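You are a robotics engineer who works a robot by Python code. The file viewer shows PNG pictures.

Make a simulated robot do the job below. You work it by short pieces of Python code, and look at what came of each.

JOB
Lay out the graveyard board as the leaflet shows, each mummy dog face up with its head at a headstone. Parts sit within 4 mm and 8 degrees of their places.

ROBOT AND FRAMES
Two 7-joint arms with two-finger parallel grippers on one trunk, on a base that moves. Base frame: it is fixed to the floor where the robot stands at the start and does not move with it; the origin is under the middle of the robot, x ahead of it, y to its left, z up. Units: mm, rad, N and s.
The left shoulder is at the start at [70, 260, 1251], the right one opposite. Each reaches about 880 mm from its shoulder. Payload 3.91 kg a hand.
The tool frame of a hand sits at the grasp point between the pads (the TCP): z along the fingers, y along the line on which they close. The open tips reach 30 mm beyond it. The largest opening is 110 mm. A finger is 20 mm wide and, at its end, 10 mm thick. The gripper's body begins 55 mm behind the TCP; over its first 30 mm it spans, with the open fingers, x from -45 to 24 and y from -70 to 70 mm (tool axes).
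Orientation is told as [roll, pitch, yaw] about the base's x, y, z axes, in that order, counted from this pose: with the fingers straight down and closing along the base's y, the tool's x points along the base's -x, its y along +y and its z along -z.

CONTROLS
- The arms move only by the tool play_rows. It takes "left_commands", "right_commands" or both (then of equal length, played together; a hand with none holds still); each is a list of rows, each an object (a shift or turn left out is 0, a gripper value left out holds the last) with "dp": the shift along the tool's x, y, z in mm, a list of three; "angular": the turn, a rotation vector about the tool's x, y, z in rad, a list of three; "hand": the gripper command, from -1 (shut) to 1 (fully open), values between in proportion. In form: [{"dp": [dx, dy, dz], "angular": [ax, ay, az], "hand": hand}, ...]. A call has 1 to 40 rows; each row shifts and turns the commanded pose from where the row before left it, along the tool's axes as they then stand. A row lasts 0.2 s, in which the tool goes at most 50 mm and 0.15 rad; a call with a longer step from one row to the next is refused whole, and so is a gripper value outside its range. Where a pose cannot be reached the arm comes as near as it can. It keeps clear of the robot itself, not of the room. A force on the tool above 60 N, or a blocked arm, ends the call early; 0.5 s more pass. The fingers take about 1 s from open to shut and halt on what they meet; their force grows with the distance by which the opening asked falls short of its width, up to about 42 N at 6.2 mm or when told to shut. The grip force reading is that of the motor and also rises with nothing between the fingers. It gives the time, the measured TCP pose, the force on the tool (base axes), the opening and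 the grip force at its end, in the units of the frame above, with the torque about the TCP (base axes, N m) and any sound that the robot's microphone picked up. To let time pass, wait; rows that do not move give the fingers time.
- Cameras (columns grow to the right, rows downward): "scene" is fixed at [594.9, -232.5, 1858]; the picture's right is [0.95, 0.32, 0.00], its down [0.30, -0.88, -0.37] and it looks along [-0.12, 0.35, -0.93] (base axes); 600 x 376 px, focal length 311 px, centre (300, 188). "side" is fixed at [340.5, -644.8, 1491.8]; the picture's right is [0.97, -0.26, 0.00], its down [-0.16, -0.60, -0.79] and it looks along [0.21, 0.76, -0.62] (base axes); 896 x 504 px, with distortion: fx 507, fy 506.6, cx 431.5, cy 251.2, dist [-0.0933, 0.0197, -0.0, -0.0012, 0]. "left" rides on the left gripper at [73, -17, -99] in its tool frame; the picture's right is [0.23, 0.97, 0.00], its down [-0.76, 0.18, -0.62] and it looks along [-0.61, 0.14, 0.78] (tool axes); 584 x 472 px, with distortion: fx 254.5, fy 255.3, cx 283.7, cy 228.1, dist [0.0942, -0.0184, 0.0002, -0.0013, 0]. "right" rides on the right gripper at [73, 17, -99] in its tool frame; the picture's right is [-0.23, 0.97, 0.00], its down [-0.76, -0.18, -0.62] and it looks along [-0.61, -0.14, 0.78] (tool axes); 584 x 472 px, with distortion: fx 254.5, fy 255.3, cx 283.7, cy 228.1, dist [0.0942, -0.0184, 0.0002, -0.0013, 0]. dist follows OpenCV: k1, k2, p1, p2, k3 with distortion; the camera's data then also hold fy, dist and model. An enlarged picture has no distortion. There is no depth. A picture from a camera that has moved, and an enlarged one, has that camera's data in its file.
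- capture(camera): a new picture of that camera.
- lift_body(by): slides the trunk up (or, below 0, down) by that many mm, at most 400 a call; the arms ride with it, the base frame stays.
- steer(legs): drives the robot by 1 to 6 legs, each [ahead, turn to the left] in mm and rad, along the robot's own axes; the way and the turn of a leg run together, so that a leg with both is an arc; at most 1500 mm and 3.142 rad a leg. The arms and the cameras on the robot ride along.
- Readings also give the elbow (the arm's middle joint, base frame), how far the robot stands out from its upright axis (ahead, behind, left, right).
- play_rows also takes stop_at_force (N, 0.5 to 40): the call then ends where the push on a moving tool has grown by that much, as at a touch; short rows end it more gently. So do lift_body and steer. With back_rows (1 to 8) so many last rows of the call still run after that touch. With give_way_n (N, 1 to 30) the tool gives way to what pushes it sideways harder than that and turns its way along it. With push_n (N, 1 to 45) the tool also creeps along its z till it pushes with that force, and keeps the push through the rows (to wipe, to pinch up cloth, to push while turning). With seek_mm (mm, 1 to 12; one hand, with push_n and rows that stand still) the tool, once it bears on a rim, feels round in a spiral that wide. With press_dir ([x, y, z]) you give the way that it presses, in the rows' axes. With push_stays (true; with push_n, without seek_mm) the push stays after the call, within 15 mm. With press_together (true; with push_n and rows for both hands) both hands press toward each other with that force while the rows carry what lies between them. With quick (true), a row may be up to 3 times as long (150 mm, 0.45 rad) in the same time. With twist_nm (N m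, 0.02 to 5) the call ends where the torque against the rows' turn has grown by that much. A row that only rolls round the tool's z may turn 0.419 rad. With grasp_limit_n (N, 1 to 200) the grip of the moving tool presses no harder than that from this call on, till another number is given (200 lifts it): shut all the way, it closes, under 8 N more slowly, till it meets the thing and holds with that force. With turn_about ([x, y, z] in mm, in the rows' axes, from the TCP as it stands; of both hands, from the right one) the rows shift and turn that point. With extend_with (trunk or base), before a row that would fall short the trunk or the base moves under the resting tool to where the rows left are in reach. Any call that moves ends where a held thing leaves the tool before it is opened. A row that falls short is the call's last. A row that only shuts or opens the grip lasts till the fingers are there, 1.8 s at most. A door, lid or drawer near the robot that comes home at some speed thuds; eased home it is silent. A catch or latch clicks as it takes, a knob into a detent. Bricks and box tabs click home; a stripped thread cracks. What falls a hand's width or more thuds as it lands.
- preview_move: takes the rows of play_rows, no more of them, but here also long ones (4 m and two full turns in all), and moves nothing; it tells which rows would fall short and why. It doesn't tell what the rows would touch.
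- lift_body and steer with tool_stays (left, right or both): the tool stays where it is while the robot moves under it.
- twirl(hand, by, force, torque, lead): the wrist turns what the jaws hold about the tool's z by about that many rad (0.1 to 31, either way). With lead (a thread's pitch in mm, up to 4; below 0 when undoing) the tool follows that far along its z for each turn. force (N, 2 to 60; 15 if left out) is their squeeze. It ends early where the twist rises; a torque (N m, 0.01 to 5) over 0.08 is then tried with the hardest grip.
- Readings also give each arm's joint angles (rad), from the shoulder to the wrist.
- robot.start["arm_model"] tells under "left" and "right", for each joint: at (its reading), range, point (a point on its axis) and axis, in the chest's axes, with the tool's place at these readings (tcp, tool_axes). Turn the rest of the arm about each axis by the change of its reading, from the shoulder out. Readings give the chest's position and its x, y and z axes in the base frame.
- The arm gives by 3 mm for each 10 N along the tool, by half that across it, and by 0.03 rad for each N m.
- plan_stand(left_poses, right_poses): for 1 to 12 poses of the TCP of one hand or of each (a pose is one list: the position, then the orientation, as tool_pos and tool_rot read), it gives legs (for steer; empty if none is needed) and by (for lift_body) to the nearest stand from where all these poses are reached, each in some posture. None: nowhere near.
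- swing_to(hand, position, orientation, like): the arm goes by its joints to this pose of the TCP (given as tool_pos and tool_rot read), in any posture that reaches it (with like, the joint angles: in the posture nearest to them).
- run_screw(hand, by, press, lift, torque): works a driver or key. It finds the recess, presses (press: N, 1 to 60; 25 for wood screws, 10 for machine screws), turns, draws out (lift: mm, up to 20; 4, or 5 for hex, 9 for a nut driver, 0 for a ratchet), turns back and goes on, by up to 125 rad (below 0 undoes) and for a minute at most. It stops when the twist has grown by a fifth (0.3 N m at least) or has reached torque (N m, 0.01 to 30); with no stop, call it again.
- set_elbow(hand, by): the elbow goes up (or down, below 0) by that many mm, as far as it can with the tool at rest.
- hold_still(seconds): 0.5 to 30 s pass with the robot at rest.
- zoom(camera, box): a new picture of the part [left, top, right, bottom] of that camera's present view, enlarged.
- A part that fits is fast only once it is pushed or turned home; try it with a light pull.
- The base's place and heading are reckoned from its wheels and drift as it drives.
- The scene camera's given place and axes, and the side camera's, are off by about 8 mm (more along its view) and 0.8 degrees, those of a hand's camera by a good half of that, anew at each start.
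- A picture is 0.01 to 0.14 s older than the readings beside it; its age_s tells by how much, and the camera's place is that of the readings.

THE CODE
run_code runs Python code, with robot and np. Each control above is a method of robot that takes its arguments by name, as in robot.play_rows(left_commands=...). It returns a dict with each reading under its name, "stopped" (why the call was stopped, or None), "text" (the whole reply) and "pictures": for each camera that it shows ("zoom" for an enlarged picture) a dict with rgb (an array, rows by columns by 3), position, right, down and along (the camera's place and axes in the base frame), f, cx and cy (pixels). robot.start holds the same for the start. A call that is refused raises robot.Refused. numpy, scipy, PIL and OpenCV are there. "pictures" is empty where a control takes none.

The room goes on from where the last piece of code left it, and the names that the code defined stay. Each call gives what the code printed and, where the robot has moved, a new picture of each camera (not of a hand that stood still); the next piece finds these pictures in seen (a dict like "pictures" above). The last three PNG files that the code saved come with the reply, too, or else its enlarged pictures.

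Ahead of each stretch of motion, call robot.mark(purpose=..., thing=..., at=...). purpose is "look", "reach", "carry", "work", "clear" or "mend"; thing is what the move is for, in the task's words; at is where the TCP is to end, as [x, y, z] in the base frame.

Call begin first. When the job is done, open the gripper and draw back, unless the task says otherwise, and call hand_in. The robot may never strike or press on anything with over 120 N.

Request:
begin()

```text
The code runs in /workdir/runs/start0.
time_s: 0.0
left_tool_pos: [457.4, 443.4, 1234.4]
left_tool_rot: [0.0, 0.0, 0.0]
left_force: [-0.5, -0.6, 0.0]
left_ft_torque: [-0.02, 0.02, 0.01]
left_grip_width: 109.8
left_grasp_force: 0.0
left_joint angles: [2.532, -0.126, 2.143, 1.826, 0.904, 0.82, 3.011]
left_elbow: [297.1, 238.9, 1552.2]
right_tool_pos: [317.6, 16.8, 1154.4]
right_tool_rot: [0.001, -0.001, 0.0]
right_force: [-0.1, -1.1, 0.2]
right_ft_torque: [-0.02, 0.0, -0.03]
right_grip_width: 109.9
right_grasp_force: 0.2
right_joint angles: [2.143, -0.037, -1.499, 2.14, -1.274, 0.497, -2.438]
right_elbow: [386.1, -214.3, 1455.8]
trunk travel left (down, up): [-761.0, 179.0]
robot x, y, heading: [0.2, -2.2, -0.004]
stands out: [505.0, 284.0, 514.0, 323.0]
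chest position: [-0.3, -0.7, 1250.2]
chest axes: [[1.0, 0.0, -0.0002], [0.0, 1.0, -0.0001], [0.0002, 0.0001, 1.0]]
at 0 s; pictures: scene, right, left, side
```

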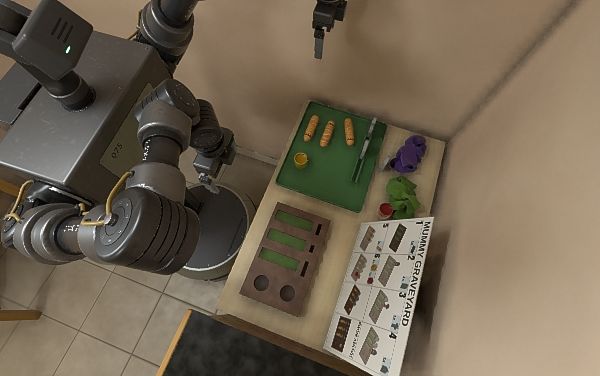

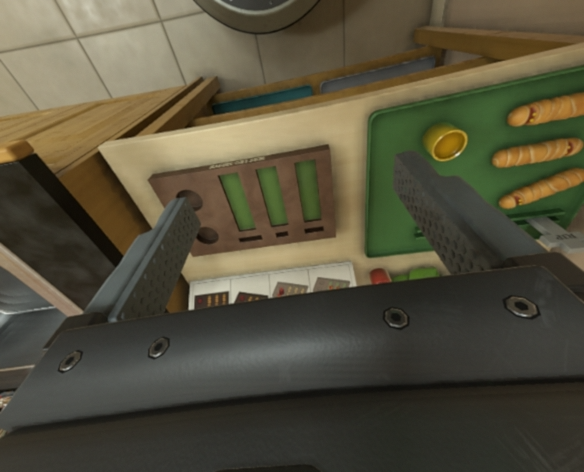

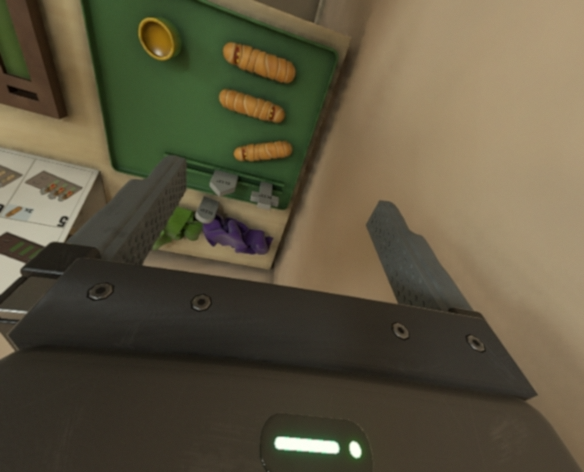

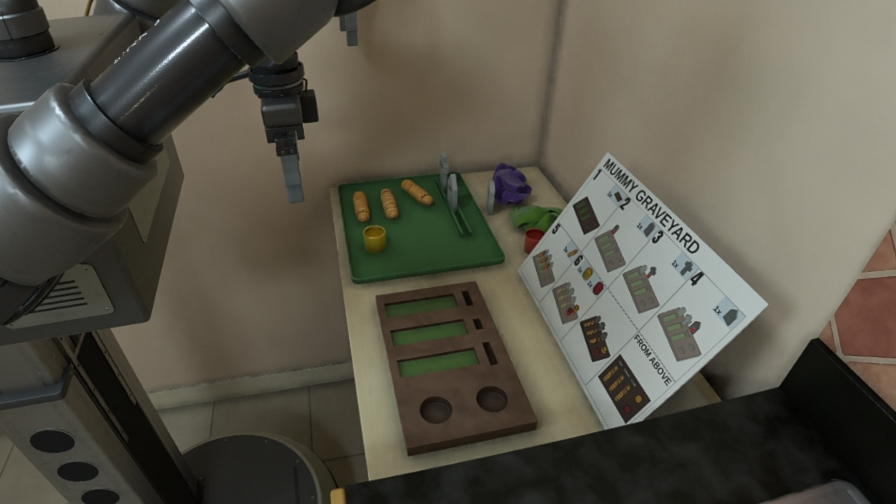

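```python
from PIL import Image
def Z(cam,box,name):
    r=robot.zoom(camera=cam,box=box)
    p=r['pictures']['zoom']
    Image.fromarray(p['rgb']).save(name)
    print(name,p['rgb'].shape,{k:v for k,v in p.items() if k!='rgb'})
    return p
a=Z('side',[510,140,780,430],'a.png')
b=Z('scene',[315,205,445,376],'b.png')
c=Z('side',[330,140,570,290],'c.png')
print(robot.start.keys())
```

```text
a.png (506, 896, 3) {'position': array([ 340.5, -644.8, 1491.8]), 'right': array([ 0.9651, -0.2618,  0.    ]), 'down': array([-0.1621, -0.5976, -0.7852]), 'along': array([ 0.2056,  0.7578, -0.6192]), 'f': 836.2, 'cx': 78.3, 'cy': 193.0, 'age_s': 0.082}
b.png (376, 600, 3) {'position': array([ 594.9, -232.5, 1858. ]), 'right': array([0.9469, 0.3216, 0.    ]), 'down': array([ 0.2992, -0.8808, -0.3669]), 'along': array([-0.118 ,  0.3474, -0.9302]), 'f': 683.4, 'cx': 124.1, 'cy': -37.4, 'age_s': 0.076}
c.png (506, 896, 3) {'position': array([ 340.5, -644.8, 1491.8]), 'right': array([ 0.9651, -0.2618,  0.    ]), 'down': array([-0.1621, -0.5976, -0.7852]), 'along': array([ 0.2056,  0.7578, -0.6192]), 'f': 1688.8, 'cx': 384.5, 'cy': 375.1, 'age_s': 0.082}
dict_keys(['stopped', 'text', 'time_s', 'left_tool_pos', 'left_tool_rot', 'left_force', 'left_ft_torque', 'left_grip_width', 'left_grasp_force', 'left_joint angles', 'left_elbow', 'right_tool_pos', 'right_tool_rot', 'right_force', 'right_ft_torque', 'right_grip_width', 'right_grasp_force', 'right_joint angles', 'right_elbow', 'trunk travel left (down, up)', 'robot x, y, heading', 'stands out', 'chest position', 'chest axes', 'pictures', 'arm_model'])
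at 0 s; pictures: a.png, b.png, c.png
```

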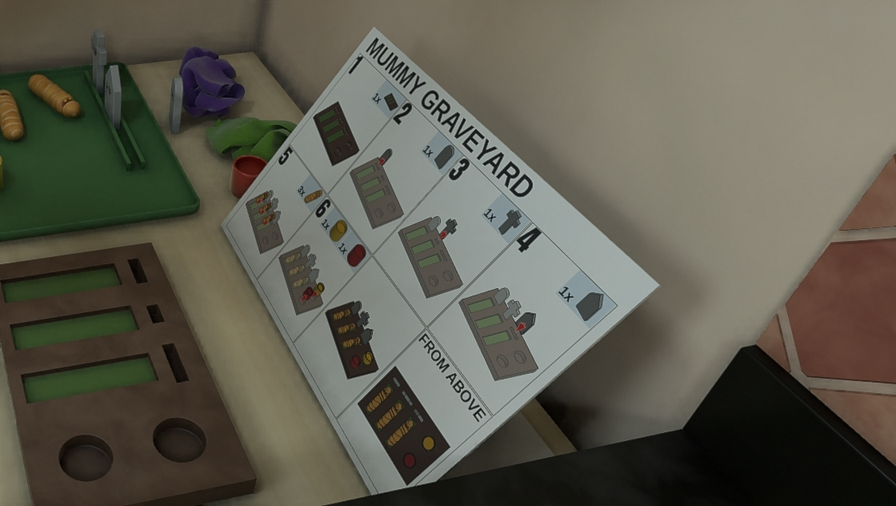

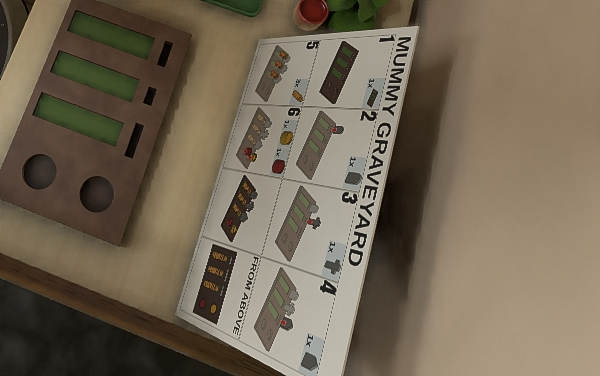

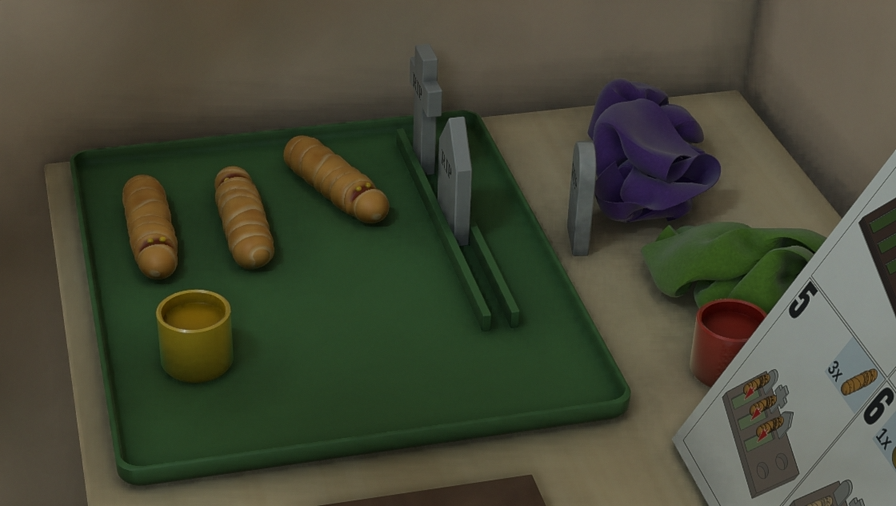

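```python
import cv2
def rectify(cam,box,corners_zoom,size):
    pass
a=Z('side',[555,160,665,270],'a.png')
b=Z('side',[610,230,760,370],'b.png')
c=Z('side',[515,215,625,330],'c.png')
```

```text
a.png (506, 896, 3) {'position': array([ 340.5, -644.8, 1491.8]), 'right': array([ 0.9651, -0.2618,  0.    ]), 'down': array([-0.1621, -0.5976, -0.7852]), 'along': array([ 0.2056,  0.7578, -0.6192]), 'f': 2273.8, 'cx': -367.7, 'cy': 419.2, 'age_s': 0.082}
b.png (506, 896, 3) {'position': array([ 340.5, -644.8, 1491.8]), 'right': array([ 0.9651, -0.2618,  0.    ]), 'down': array([-0.1621, -0.5976, -0.7852]), 'along': array([ 0.2056,  0.7578, -0.6192]), 'f': 1748.2, 'cx': -457.5, 'cy': 76.1, 'age_s': 0.082}
c.png (506, 896, 3) {'position': array([ 340.5, -644.8, 1491.8]), 'right': array([ 0.9651, -0.2618,  0.    ]), 'down': array([-0.1621, -0.5976, -0.7852]), 'along': array([ 0.2056,  0.7578, -0.6192]), 'f': 2191.4, 'cx': -158.8, 'cy': 158.8, 'age_s': 0.082}
at 0 s; pictures: a.png, b.png, c.png
```

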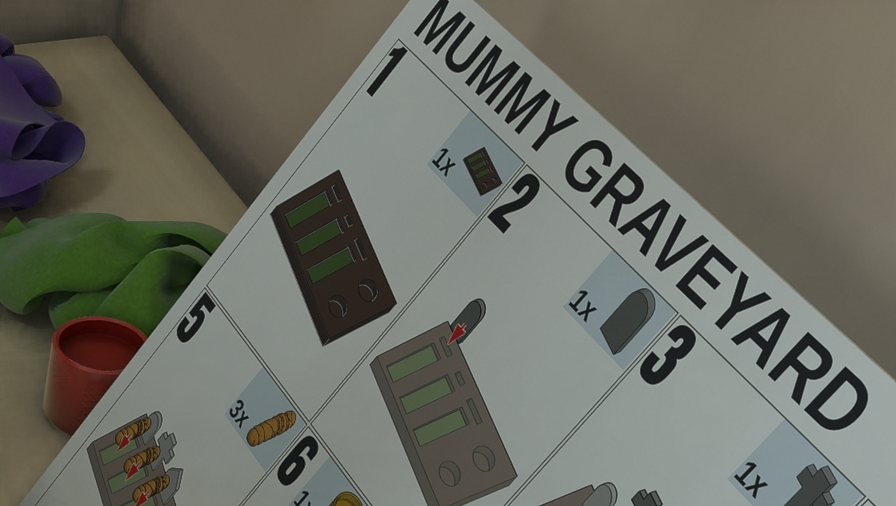

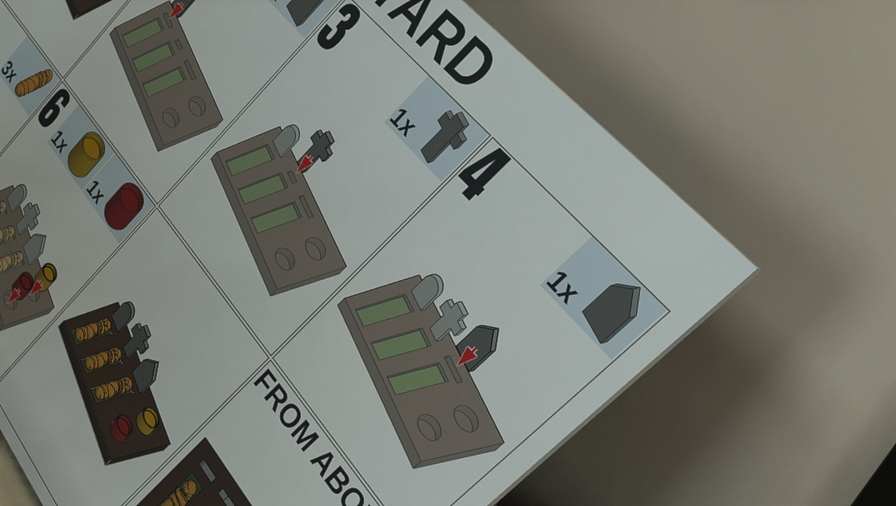

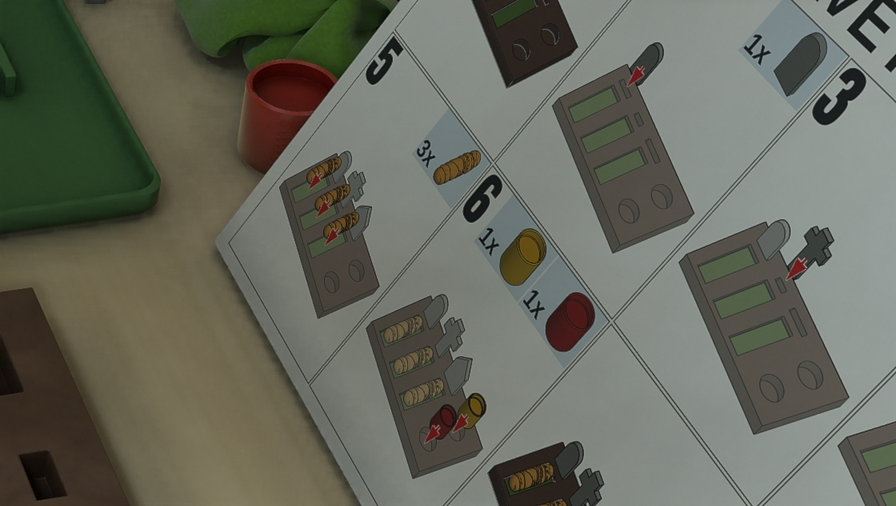

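```python
a=Z('side',[560,305,690,430],'a2.png')
b=Z('side',[360,270,560,460],'b2.png')
c=Z('side',[420,145,550,260],'c2.png')
```

```text
a2.png (506, 896, 3) {'position': array([ 340.5, -644.8, 1491.8]), 'right': array([ 0.9651, -0.2618,  0.    ]), 'down': array([-0.1621, -0.5976, -0.7852]), 'along': array([ 0.2056,  0.7578, -0.6192]), 'f': 1949.0, 'cx': -317.4, 'cy': -208.7, 'age_s': 0.082}
b2.png (506, 896, 3) {'position': array([ 340.5, -644.8, 1491.8]), 'right': array([ 0.9651, -0.2618,  0.    ]), 'down': array([-0.1621, -0.5976, -0.7852]), 'along': array([ 0.2056,  0.7578, -0.6192]), 'f': 1314.6, 'cx': 371.5, 'cy': -48.8, 'age_s': 0.082}
c2.png (506, 896, 3) {'position': array([ 340.5, -644.8, 1491.8]), 'right': array([ 0.9651, -0.2618,  0.    ]), 'down': array([-0.1621, -0.5976, -0.7852]), 'along': array([ 0.2056,  0.7578, -0.6192]), 'f': 2207.0, 'cx': 212.4, 'cy': 467.0, 'age_s': 0.082}
at 0 s; pictures: a2.png, b2.png, c2.png
```

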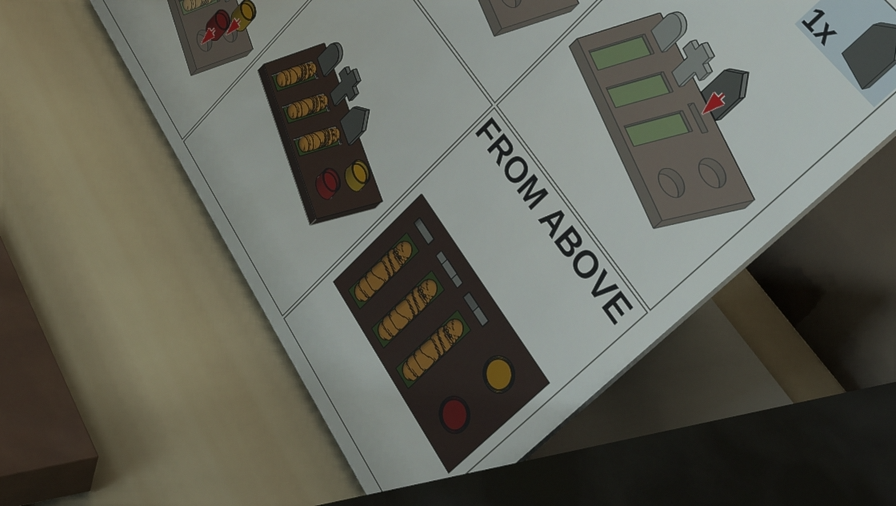

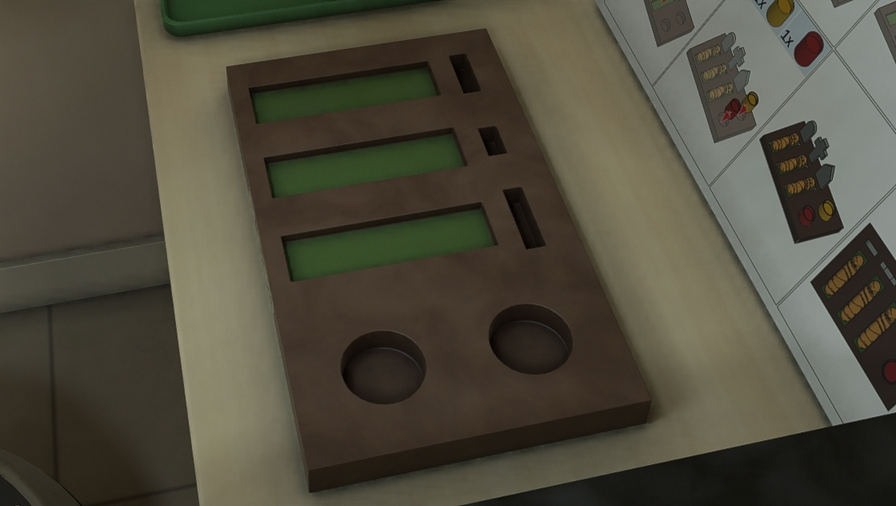

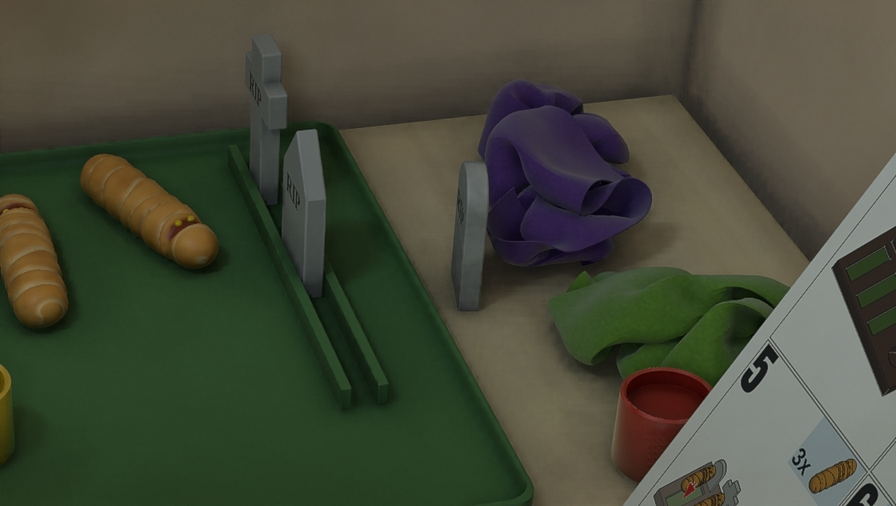

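```python
side_board=b; side_stones=c
sc_board=Z('scene',[230,195,340,320],'a.png')
sc_tray=Z('scene',[275,95,395,215],'b.png')
sc_st=Z('scene',[345,110,435,225],'c.png')
```

```text
a.png (376, 600, 3) {'position': array([ 594.9, -232.5, 1858. ]), 'right': array([0.9469, 0.3216, 0.    ]), 'down': array([ 0.2992, -0.8808, -0.3669]), 'along': array([-0.118 ,  0.3474, -0.9302]), 'f': 934.8, 'cx': 345.1, 'cy': -21.1, 'age_s': 0.076}
b.png (376, 600, 3) {'position': array([ 594.9, -232.5, 1858. ]), 'right': array([0.9469, 0.3216, 0.    ]), 'down': array([ 0.2992, -0.8808, -0.3669]), 'along': array([-0.118 ,  0.3474, -0.9302]), 'f': 973.8, 'cx': 190.3, 'cy': 291.4, 'age_s': 0.076}
c.png (376, 600, 3) {'position': array([ 594.9, -232.5, 1858. ]), 'right': array([0.9469, 0.3216, 0.    ]), 'down': array([ 0.2992, -0.8808, -0.3669]), 'along': array([-0.118 ,  0.3474, -0.9302]), 'f': 1016.1, 'cx': 5.7, 'cy': 255.0, 'age_s': 0.076}
at 0 s; pictures: a.png, b.png, c.png
```

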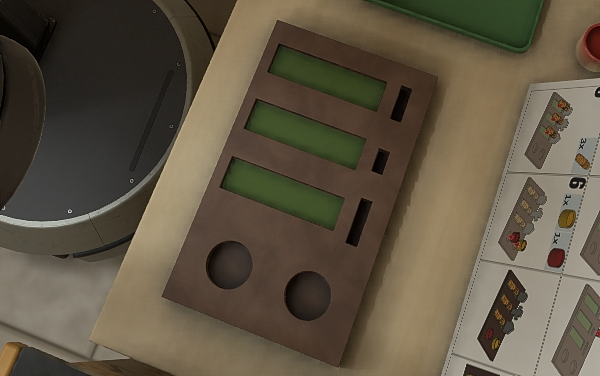

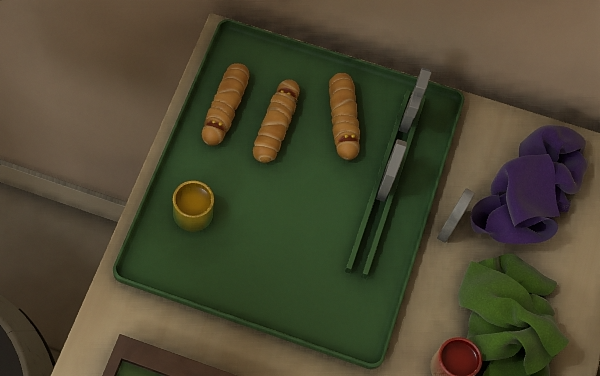

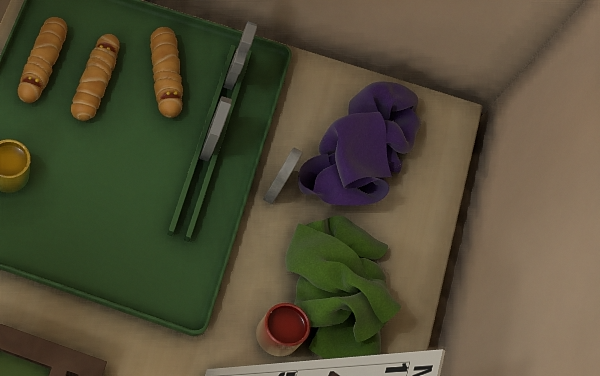

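```python
r_board=Z('right',[140,135,345,265],'a2.png')
l_tray=Z('left',[130,5,330,175],'b2.png')
l_st=Z('left',[150,140,300,260],'c2.png')
print(robot.start['arm_model'])
```

```text
a2.png (475, 584, 3) {'position': array([ 243.1,   35. , 1252.6]), 'right': array([0.2282, 0.9736, 0.0025]), 'down': array([ 0.7615, -0.1801,  0.6227]), 'along': array([ 0.6066, -0.1403, -0.7825]), 'f': 741.1, 'cx': 406.4, 'cy': 317.3, 'age_s': 0.098}
b2.png (475, 584, 3) {'position': array([ 383.7,  426.8, 1331.3]), 'right': array([-2.264e-01,  9.740e-01,  9.000e-04]), 'down': array([0.7607, 0.1763, 0.6248]), 'along': array([ 0.6084,  0.1421, -0.7808]), 'f': 758.6, 'cx': 444.6, 'cy': 627.3, 'age_s': 0.099}
c2.png (475, 584, 3) {'position': array([ 383.7,  426.8, 1331.3]), 'right': array([-2.264e-01,  9.740e-01,  9.000e-04]), 'down': array([0.7607, 0.1763, 0.6248]), 'along': array([ 0.6084,  0.1421, -0.7808]), 'f': 1013.8, 'cx': 519.0, 'cy': 347.2, 'age_s': 0.099}
{'left': {'at': [2.53247, -0.12549, 2.14361, 1.82596, 0.90426, 0.81978, 3.00999], 'range': [[-1.15192, 2.96706], [-0.40143, 2.56563], [-2.56563, 2.56563], [0.03491, 2.51327], [-1.46608, 1.46608], [-2.00713, 2.00713], [-3.00197, 3.00197]], 'point': [[69.8, 187.6, 0.1], [69.8, 260.0, 0.1], [134.2, 245.8, 92.5], [300.2, 238.4, 301.1], [401.3, 435.8, 225.9], [457.5, 443.2, 173.0], [457.5, 443.2, 118.0]], 'axis': [[0.0, -1.0, -0.0001], [-0.8202, -0.0001, 0.5721], [-0.5676, 0.1253, -0.8137], [-0.6505, 0.5377, 0.5365], [-0.6766, -0.0892, -0.7309], [-0.1309, 0.9914, 0.0001], [0.0001, -0.0001, 1.0]], 'slides': [False, False, False, False, False, False, False], 'tcp': [457.5, 443.2, -17.0], 'tool_axes': [[-1.0, 0.0004, 0.0001], [0.0004, 1.0, 0.0001], [-0.0001, 0.0001, -1.0]]}, 'right': {'at': [2.14257, -0.037, -1.49941, 2.13925, -1.27339,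 0.49724, -2.43822], 'range': [[-1.15192, 2.96706], [-0.40143, 2.56563], [-2.56563, 2.56563], [0.03491, 2.51327], [-1.46608, 1.46608], [-2.00713, 2.00713], [-3.00197, 3.00197]], 'point': [[69.8, -187.9, 0.1], [69.8, -260.3, 0.1], [165.2, -256.1, 61.5], [385.6, -215.4, 206.0], [287.8, -7.5, 161.0], [316.0, 16.4, 92.9], [316.1, 16.5, 37.9]], 'axis': [[0.0, -1.0, -0.0001], [0.5413, 0.0001, -0.8408], [0.8403, 0.037, 0.5409], [-0.5377, -0.0713, 0.8401], [0.6706, 0.5678, 0.4774], [-0.6462, 0.7632, 0.0], [0.0004, 0.0003, -1.0]], 'slides': [False, False, False, False, False, False, False], 'tcp': [316.1, 16.5, -97.1], 'tool_axes': [[-1.0, 0.0009, -0.0004], [0.0009, 1.0, 0.0003], [0.0004, 0.0003, -1.0]]}}
at 0 s; pictures: a2.png, b2.png, c2.png
```

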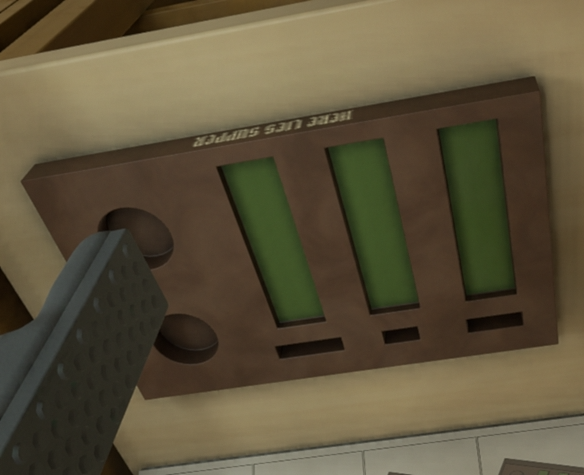

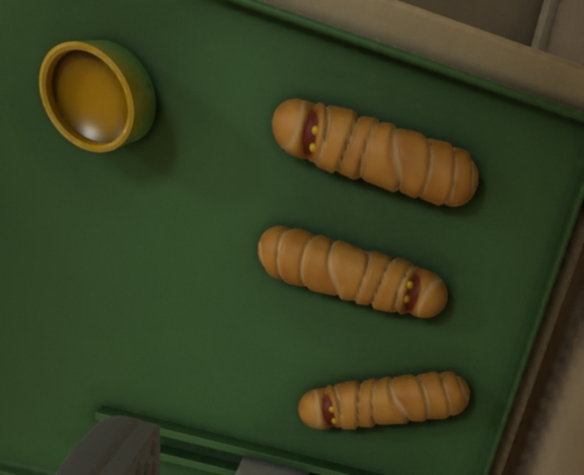

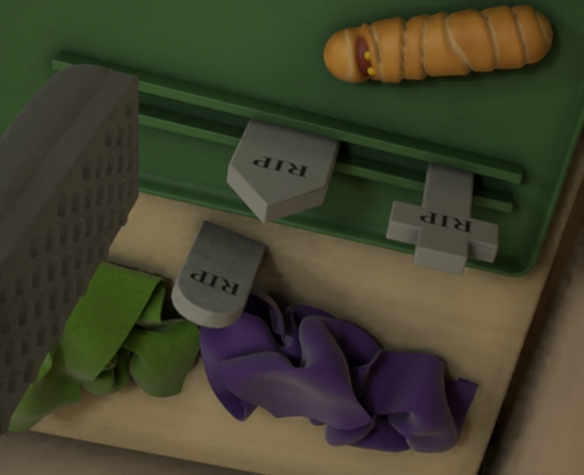

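```python
from scipy.spatial.transform import Rotation as Rot
from scipy.optimize import least_squares
np.set_printoptions(precision=1,suppress=True,linewidth=150)
def camR(p):
    R=np.array([p['right'],p['down'],p['along']],float).T
    U,S,Vt=np.linalg.svd(R); return U@Vt
def ray(p,uv):
    u,v=uv
    if 'dist' in p and p['dist'] is not None:
        K=np.array([[p['f'],0,p['cx']],[0,p.get('fy',p['f']),p['cy']],[0,0,1]])
        x,y=cv2.undistortPoints(np.array([[[u,v]]],float),K,np.array(p['dist'],float))[0,0]
    else:
        x,y=(u-p['cx'])/p['f'],(v-p['cy'])/p['f']
    d=camR(p)@np.array([x,y,1.]); return np.array(p['position'],float),d/np.linalg.norm(d)
def tri(obs):
    A=np.zeros((3,3));b=np.zeros(3);rs=[ray(p,uv) for p,uv in obs]
    for o,d in rs:
        M=np.eye(3)-np.outer(d,d);A+=M;b+=M@o
    X=np.linalg.solve(A,b)
    return X,[float(np.round(np.linalg.norm(np.cross(X-o,d)),1)) for o,d in rs]
def onz(p,uv,z):
    o,d=ray(p,uv); return o+d*(z-o[2])/d[2]
def proj(p,X):
    X=np.atleast_2d(np.array(X,float)); c=(X-np.array(p['position']))@camR(p)
    if 'dist' in p and p['dist'] is not None:
        K=np.array([[p['f'],0,p['cx']],[0,p.get('fy',p['f']),p['cy']],[0,0,1]])
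        return cv2.projectPoints(c,np.zeros(3),np.zeros(3),K,np.array(p['dist'],float))[0][:,0]
    return np.c_[p['f']*c[:,0]/c[:,2]+p['cx'],p['f']*c[:,1]/c[:,2]+p['cy']]
for n,s,c_,r in [('NL',(227,66),(278,20),(541,92)),('FL',(487,29),(437,76),(557,343)),('FR',(651,401),(340,366),(146,398)),('NR',(308,470),(162,296),(22,181))]:
    print(n,tri([(side_board,s),(sc_board,c_),(r_board,r)]),tri([(side_board,s),(sc_board,c_)]))
print('cross top',tri([(side_stones,(266,44)),(sc_st,(250,31)),(l_st,(441,261))]))
print('point top',tri([(side_stones,(308,131)),(sc_st,(222,115)),(l_st,(265,213))]))
print('round top',tri([(side_stones,(475,164)),(sc_st,(288,168)),(l_st,(202,318))]))
print('red cup',tri([(side_stones,(668,394)),(sc_st,(287,323))]))
for k,v in robot.start['pictures'].items(): print(k,{a:b for a,b in v.items() if a!='rgb'})
```

```text
NL (array([418.1,  72.7, 830.5]), [9.4, 11.4, 5.8]) (array([415.1,  75.5, 823.1]), [9.7, 9.7])
FL (array([613.1,  63.1, 831.7]), [13.0, 14.6, 4.6]) (array([612.9,  68.7, 820.6]), [13.2, 13.2])
FR (array([ 602.9, -261.1,  825.2]), [10.5, 12.7, 3.8]) (array([ 604.3, -257. ,  810.6]), [10.6, 10.6])
NR (array([ 404.7, -253.6,  825.8]), [8.1, 10.2, 3.7]) (array([ 402.6, -250.4,  814.1]), [8.3, 8.3])
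cross top (array([658.7, 451.5, 909.2]), [13.3, 16.3, 7.6])
point top (array([657. , 358.2, 897.3]), [9.1, 16.1, 10.7])
round top (array([741.5, 327.1, 882.1]), [10.2, 16.9, 11.2])
red cup (array([782.4, 163.6, 836.2]), [14.2, 14.2])
scene {'position': array([ 594.9, -232.5, 1858. ]), 'right': array([0.9, 0.3, 0. ]), 'down': array([ 0.3, -0.9, -0.4]), 'along': array([-0.1,  0.3, -0.9]), 'f': 310.8, 'cx': 300.0, 'cy': 188.0, 'age_s': 0.076}
right {'position': array([ 243.1,   35. , 1252.6]), 'right': array([0.2, 1. , 0. ]), 'down': array([ 0.8, -0.2,  0.6]), 'along': array([ 0.6, -0.1, -0.8]), 'f': 254.5, 'cx': 283.7, 'cy': 228.1, 'fy': 255.3, 'dist': array([ 0.1, -0. ,  0. , -0. ,  0. ]), 'model': 'radial', 'age_s': 0.098}
left {'position': array([ 383.7,  426.8, 1331.3]), 'right': array([-0.2,  1. ,  0. ]), 'down': array([0.8, 0.2, 0.6]), 'along': array([ 0.6,  0.1, -0.8]), 'f': 254.5, 'cx': 283.7, 'cy': 228.1, 'fy': 255.3, 'dist': array([ 0.1, -0. ,  0. , -0. ,  0. ]), 'model': 'radial', 'age_s': 0.099}
side {'position': array([ 340.5, -644.8, 1491.8]), 'right': array([ 1. , -0.3,  0. ]), 'down': array([-0.2, -0.6, -0.8]), 'along': array([ 0.2,  0.8, -0.6]), 'f': 507.0, 'cx': 431.5, 'cy': 251.2, 'fy': 506.6, 'dist': array([-0.1,  0. , -0. , -0. ,  0. ]), 'model': 'radial', 'age_s': 0.082}
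at 0 s; pictures: none, as the robot has not moved
```

```python
np.set_printoptions(precision=3,suppress=True,linewidth=150)
def Z(cam,box,name=None,up=1):
    r=robot.zoom(camera=cam,box=box)
    p=r['pictures']['zoom']; p['cam']=cam
    if name:
        im=Image.fromarray(p['rgb'])
        if up!=1: im=im.resize((im.width*up,im.height*up),Image.BICUBIC)
        im.save(name)
    return p
for p,c in [(side_board,'side'),(side_stones,'side'),(sc_board,'scene'),(sc_tray,'scene'),(sc_st,'scene'),(r_board,'right'),(l_tray,'left'),(l_st,'left')]: p['cam']=c
side_f=Z('side',[220,0,400,220],'a.png')
sc_rf=Z('scene',[170,120,260,205],'b.png',2)
sc_lf=Z('scene',[285,0,365,70],'c.png',2)
```

```text
at 0 s; pictures: a.png, b.png, c.png
```

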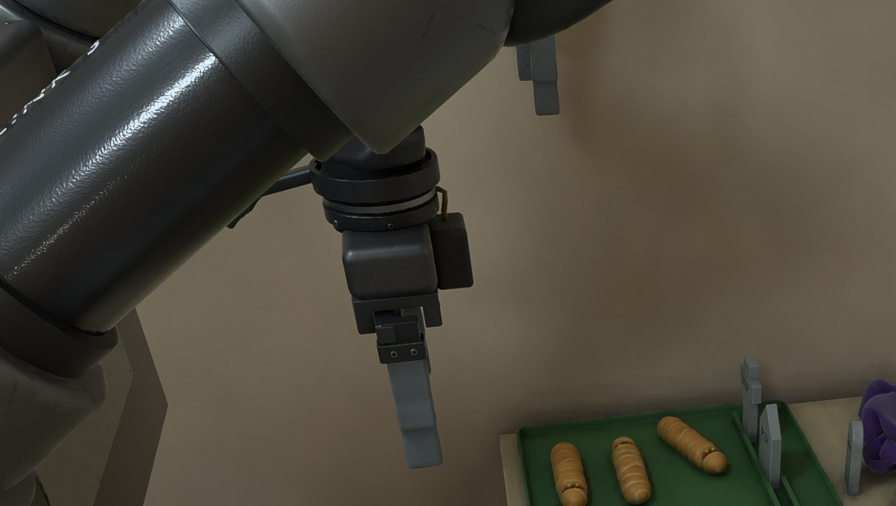

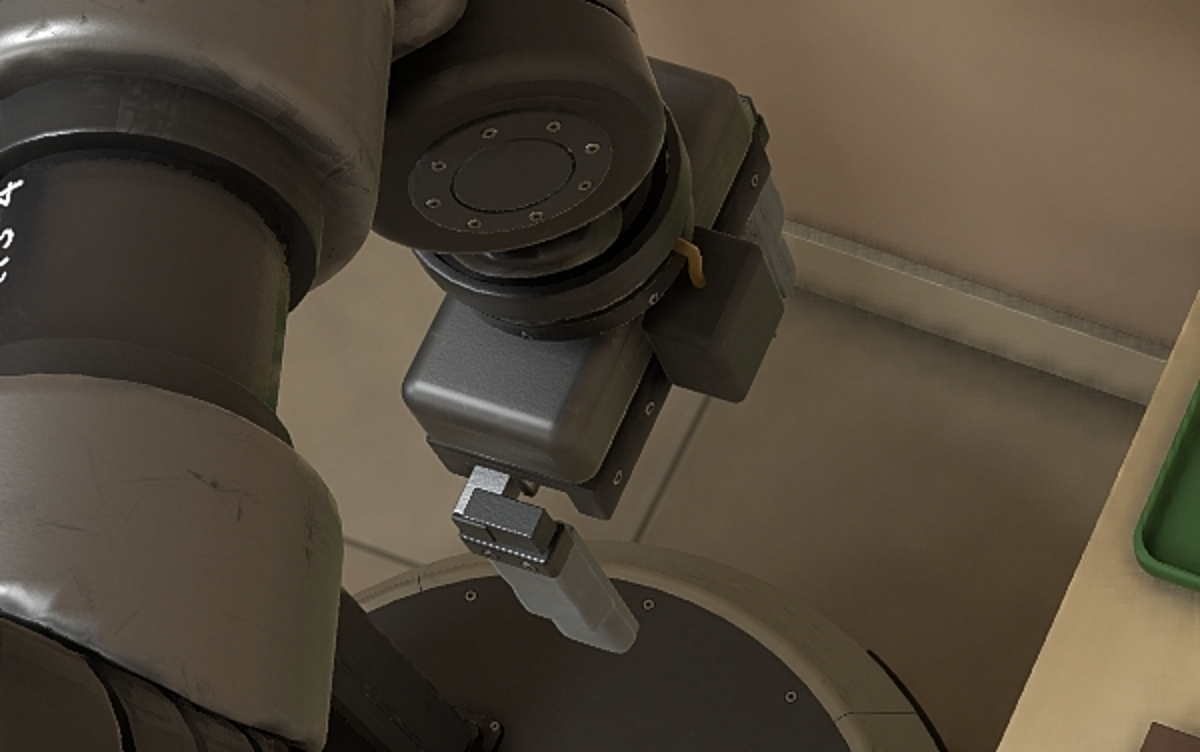

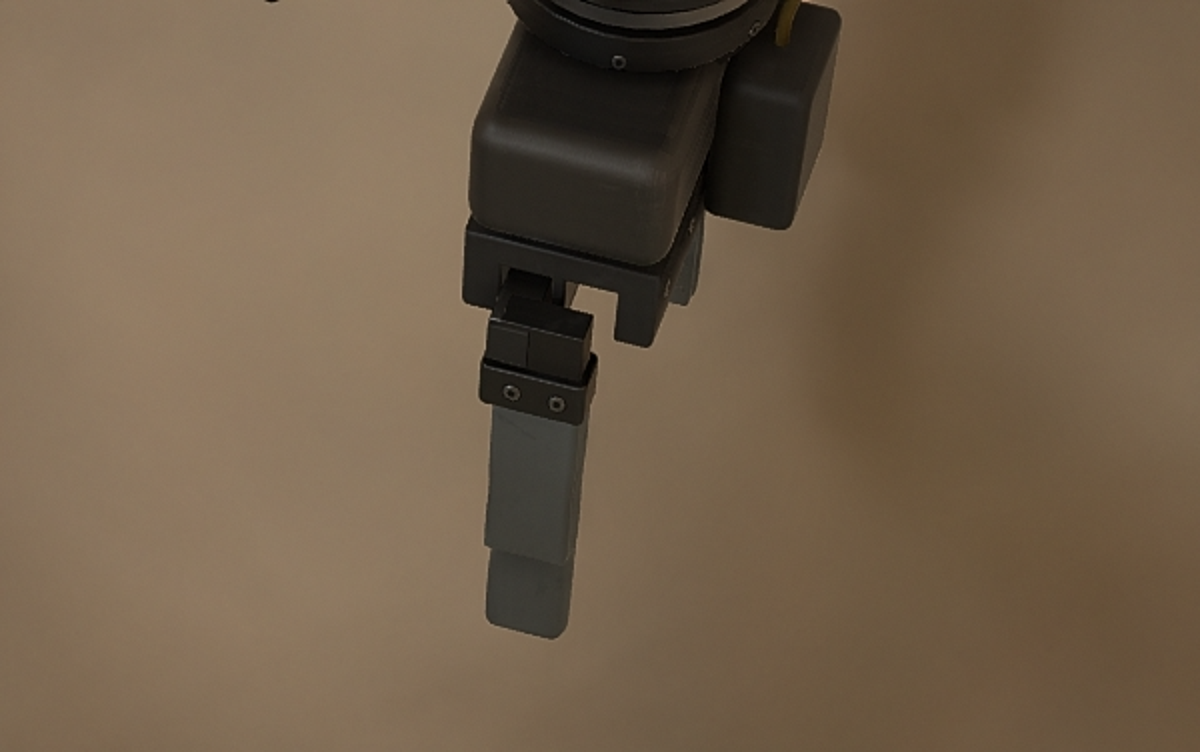

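```python
side_b1=Z('side',[368,275,528,385],'a.png')
sc_b1=Z('scene',[250,198,340,285],'b.png',2)
r_b1=Z('right',[205,138,345,255],'c.png',2)
```

```text
at 0 s; pictures: a.png, b.png, c.png
```

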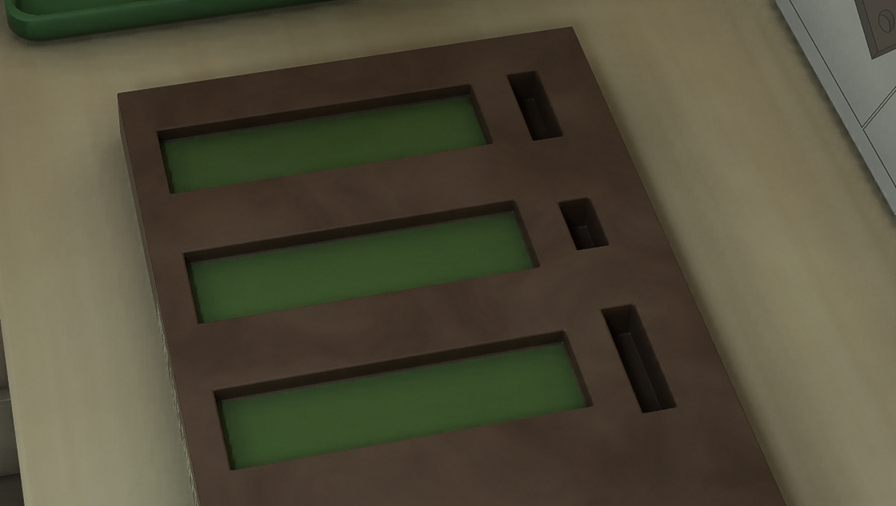

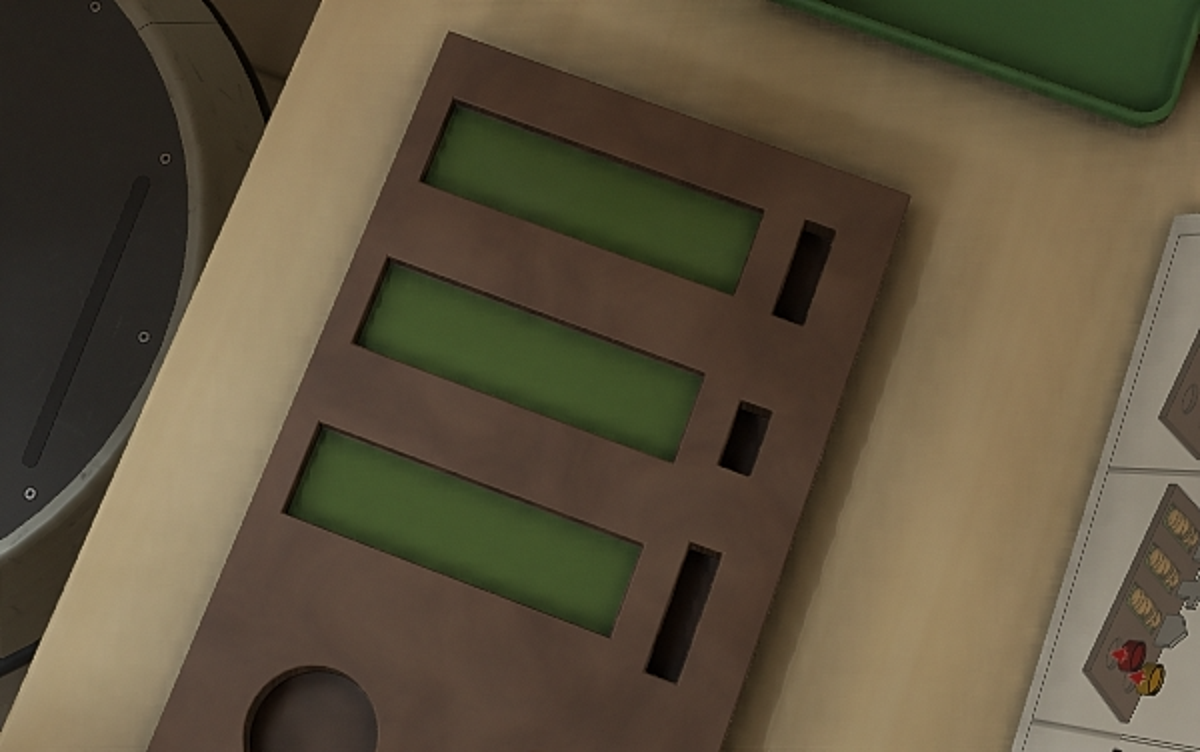

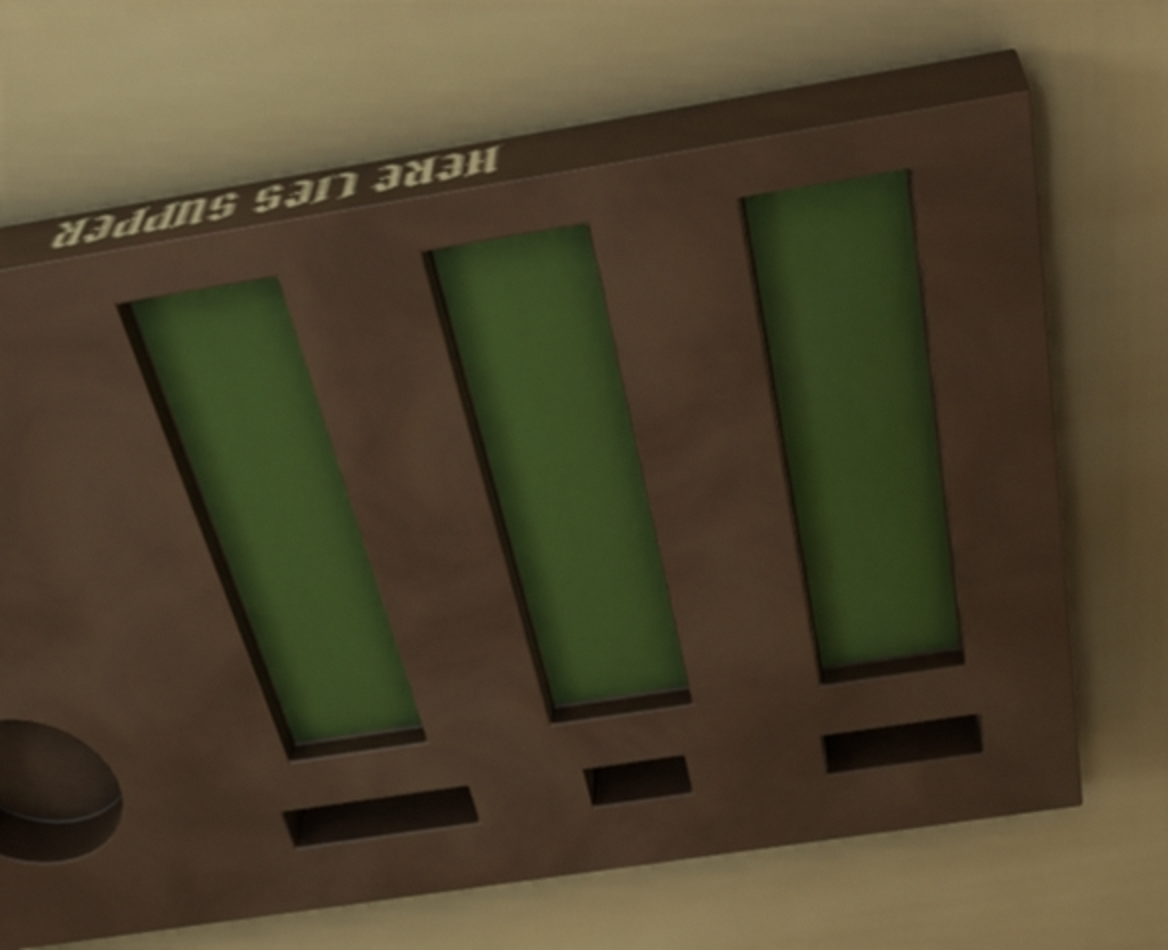

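```python
side_d=Z('side',[335,148,480,245],'a2.png')
sc_d=Z('scene',[292,105,392,190],'b2.png',2)
r_d=Z('right',[410,80,584,250],'c2.png',2)
```

```text
at 0 s; pictures: a2.png, b2.png, c2.png
```

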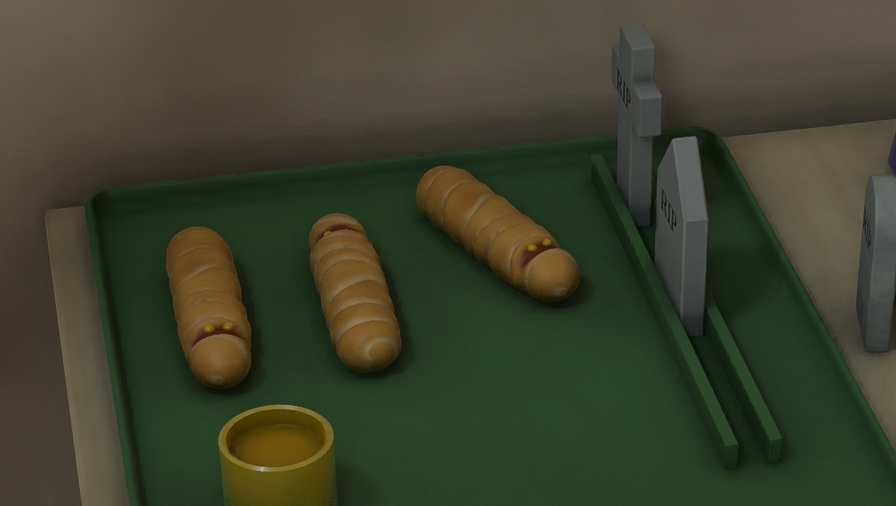

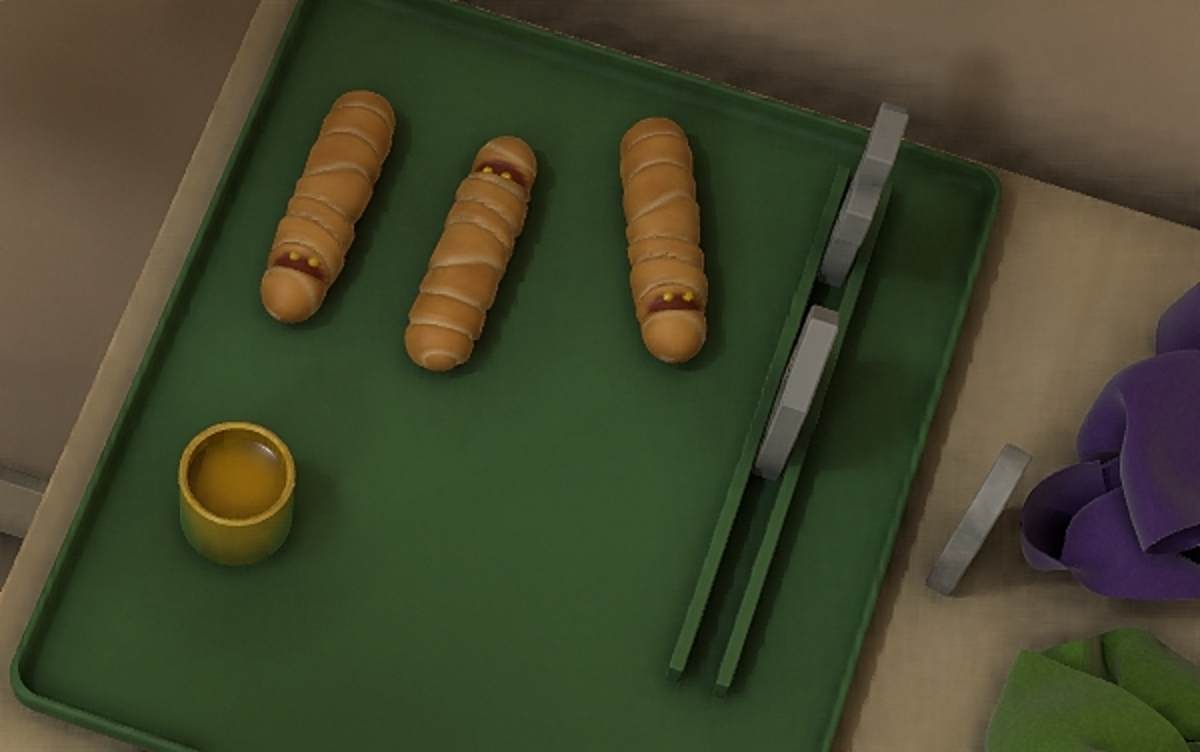

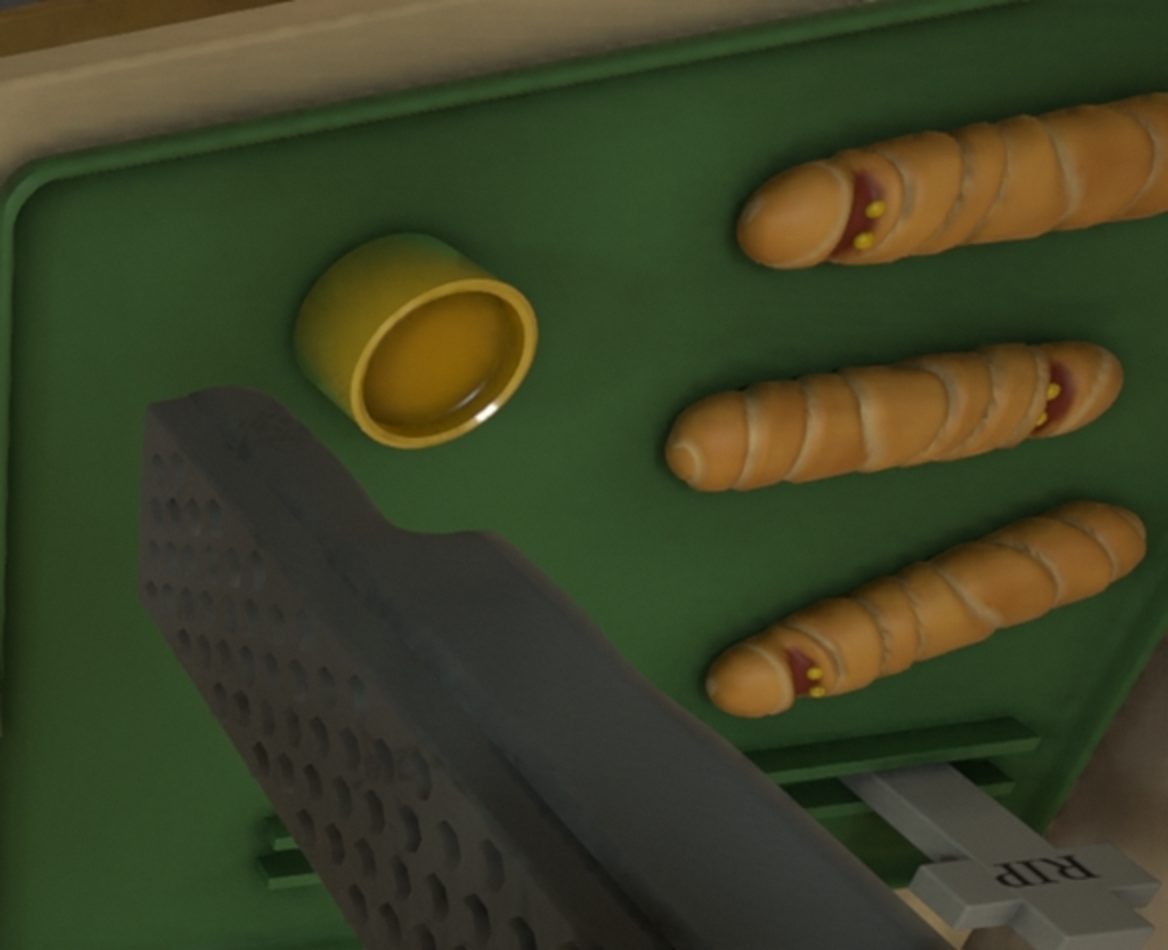

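```python
l_d=Z('left',[195,30,315,170],'a.png',2)
l_b=Z('left',[0,0,120,130],'b.png',2)
l_f=Z('left',[100,120,460,330],'c.png',2)
```

```text
at 0 s; pictures: a.png, b.png, c.png
```

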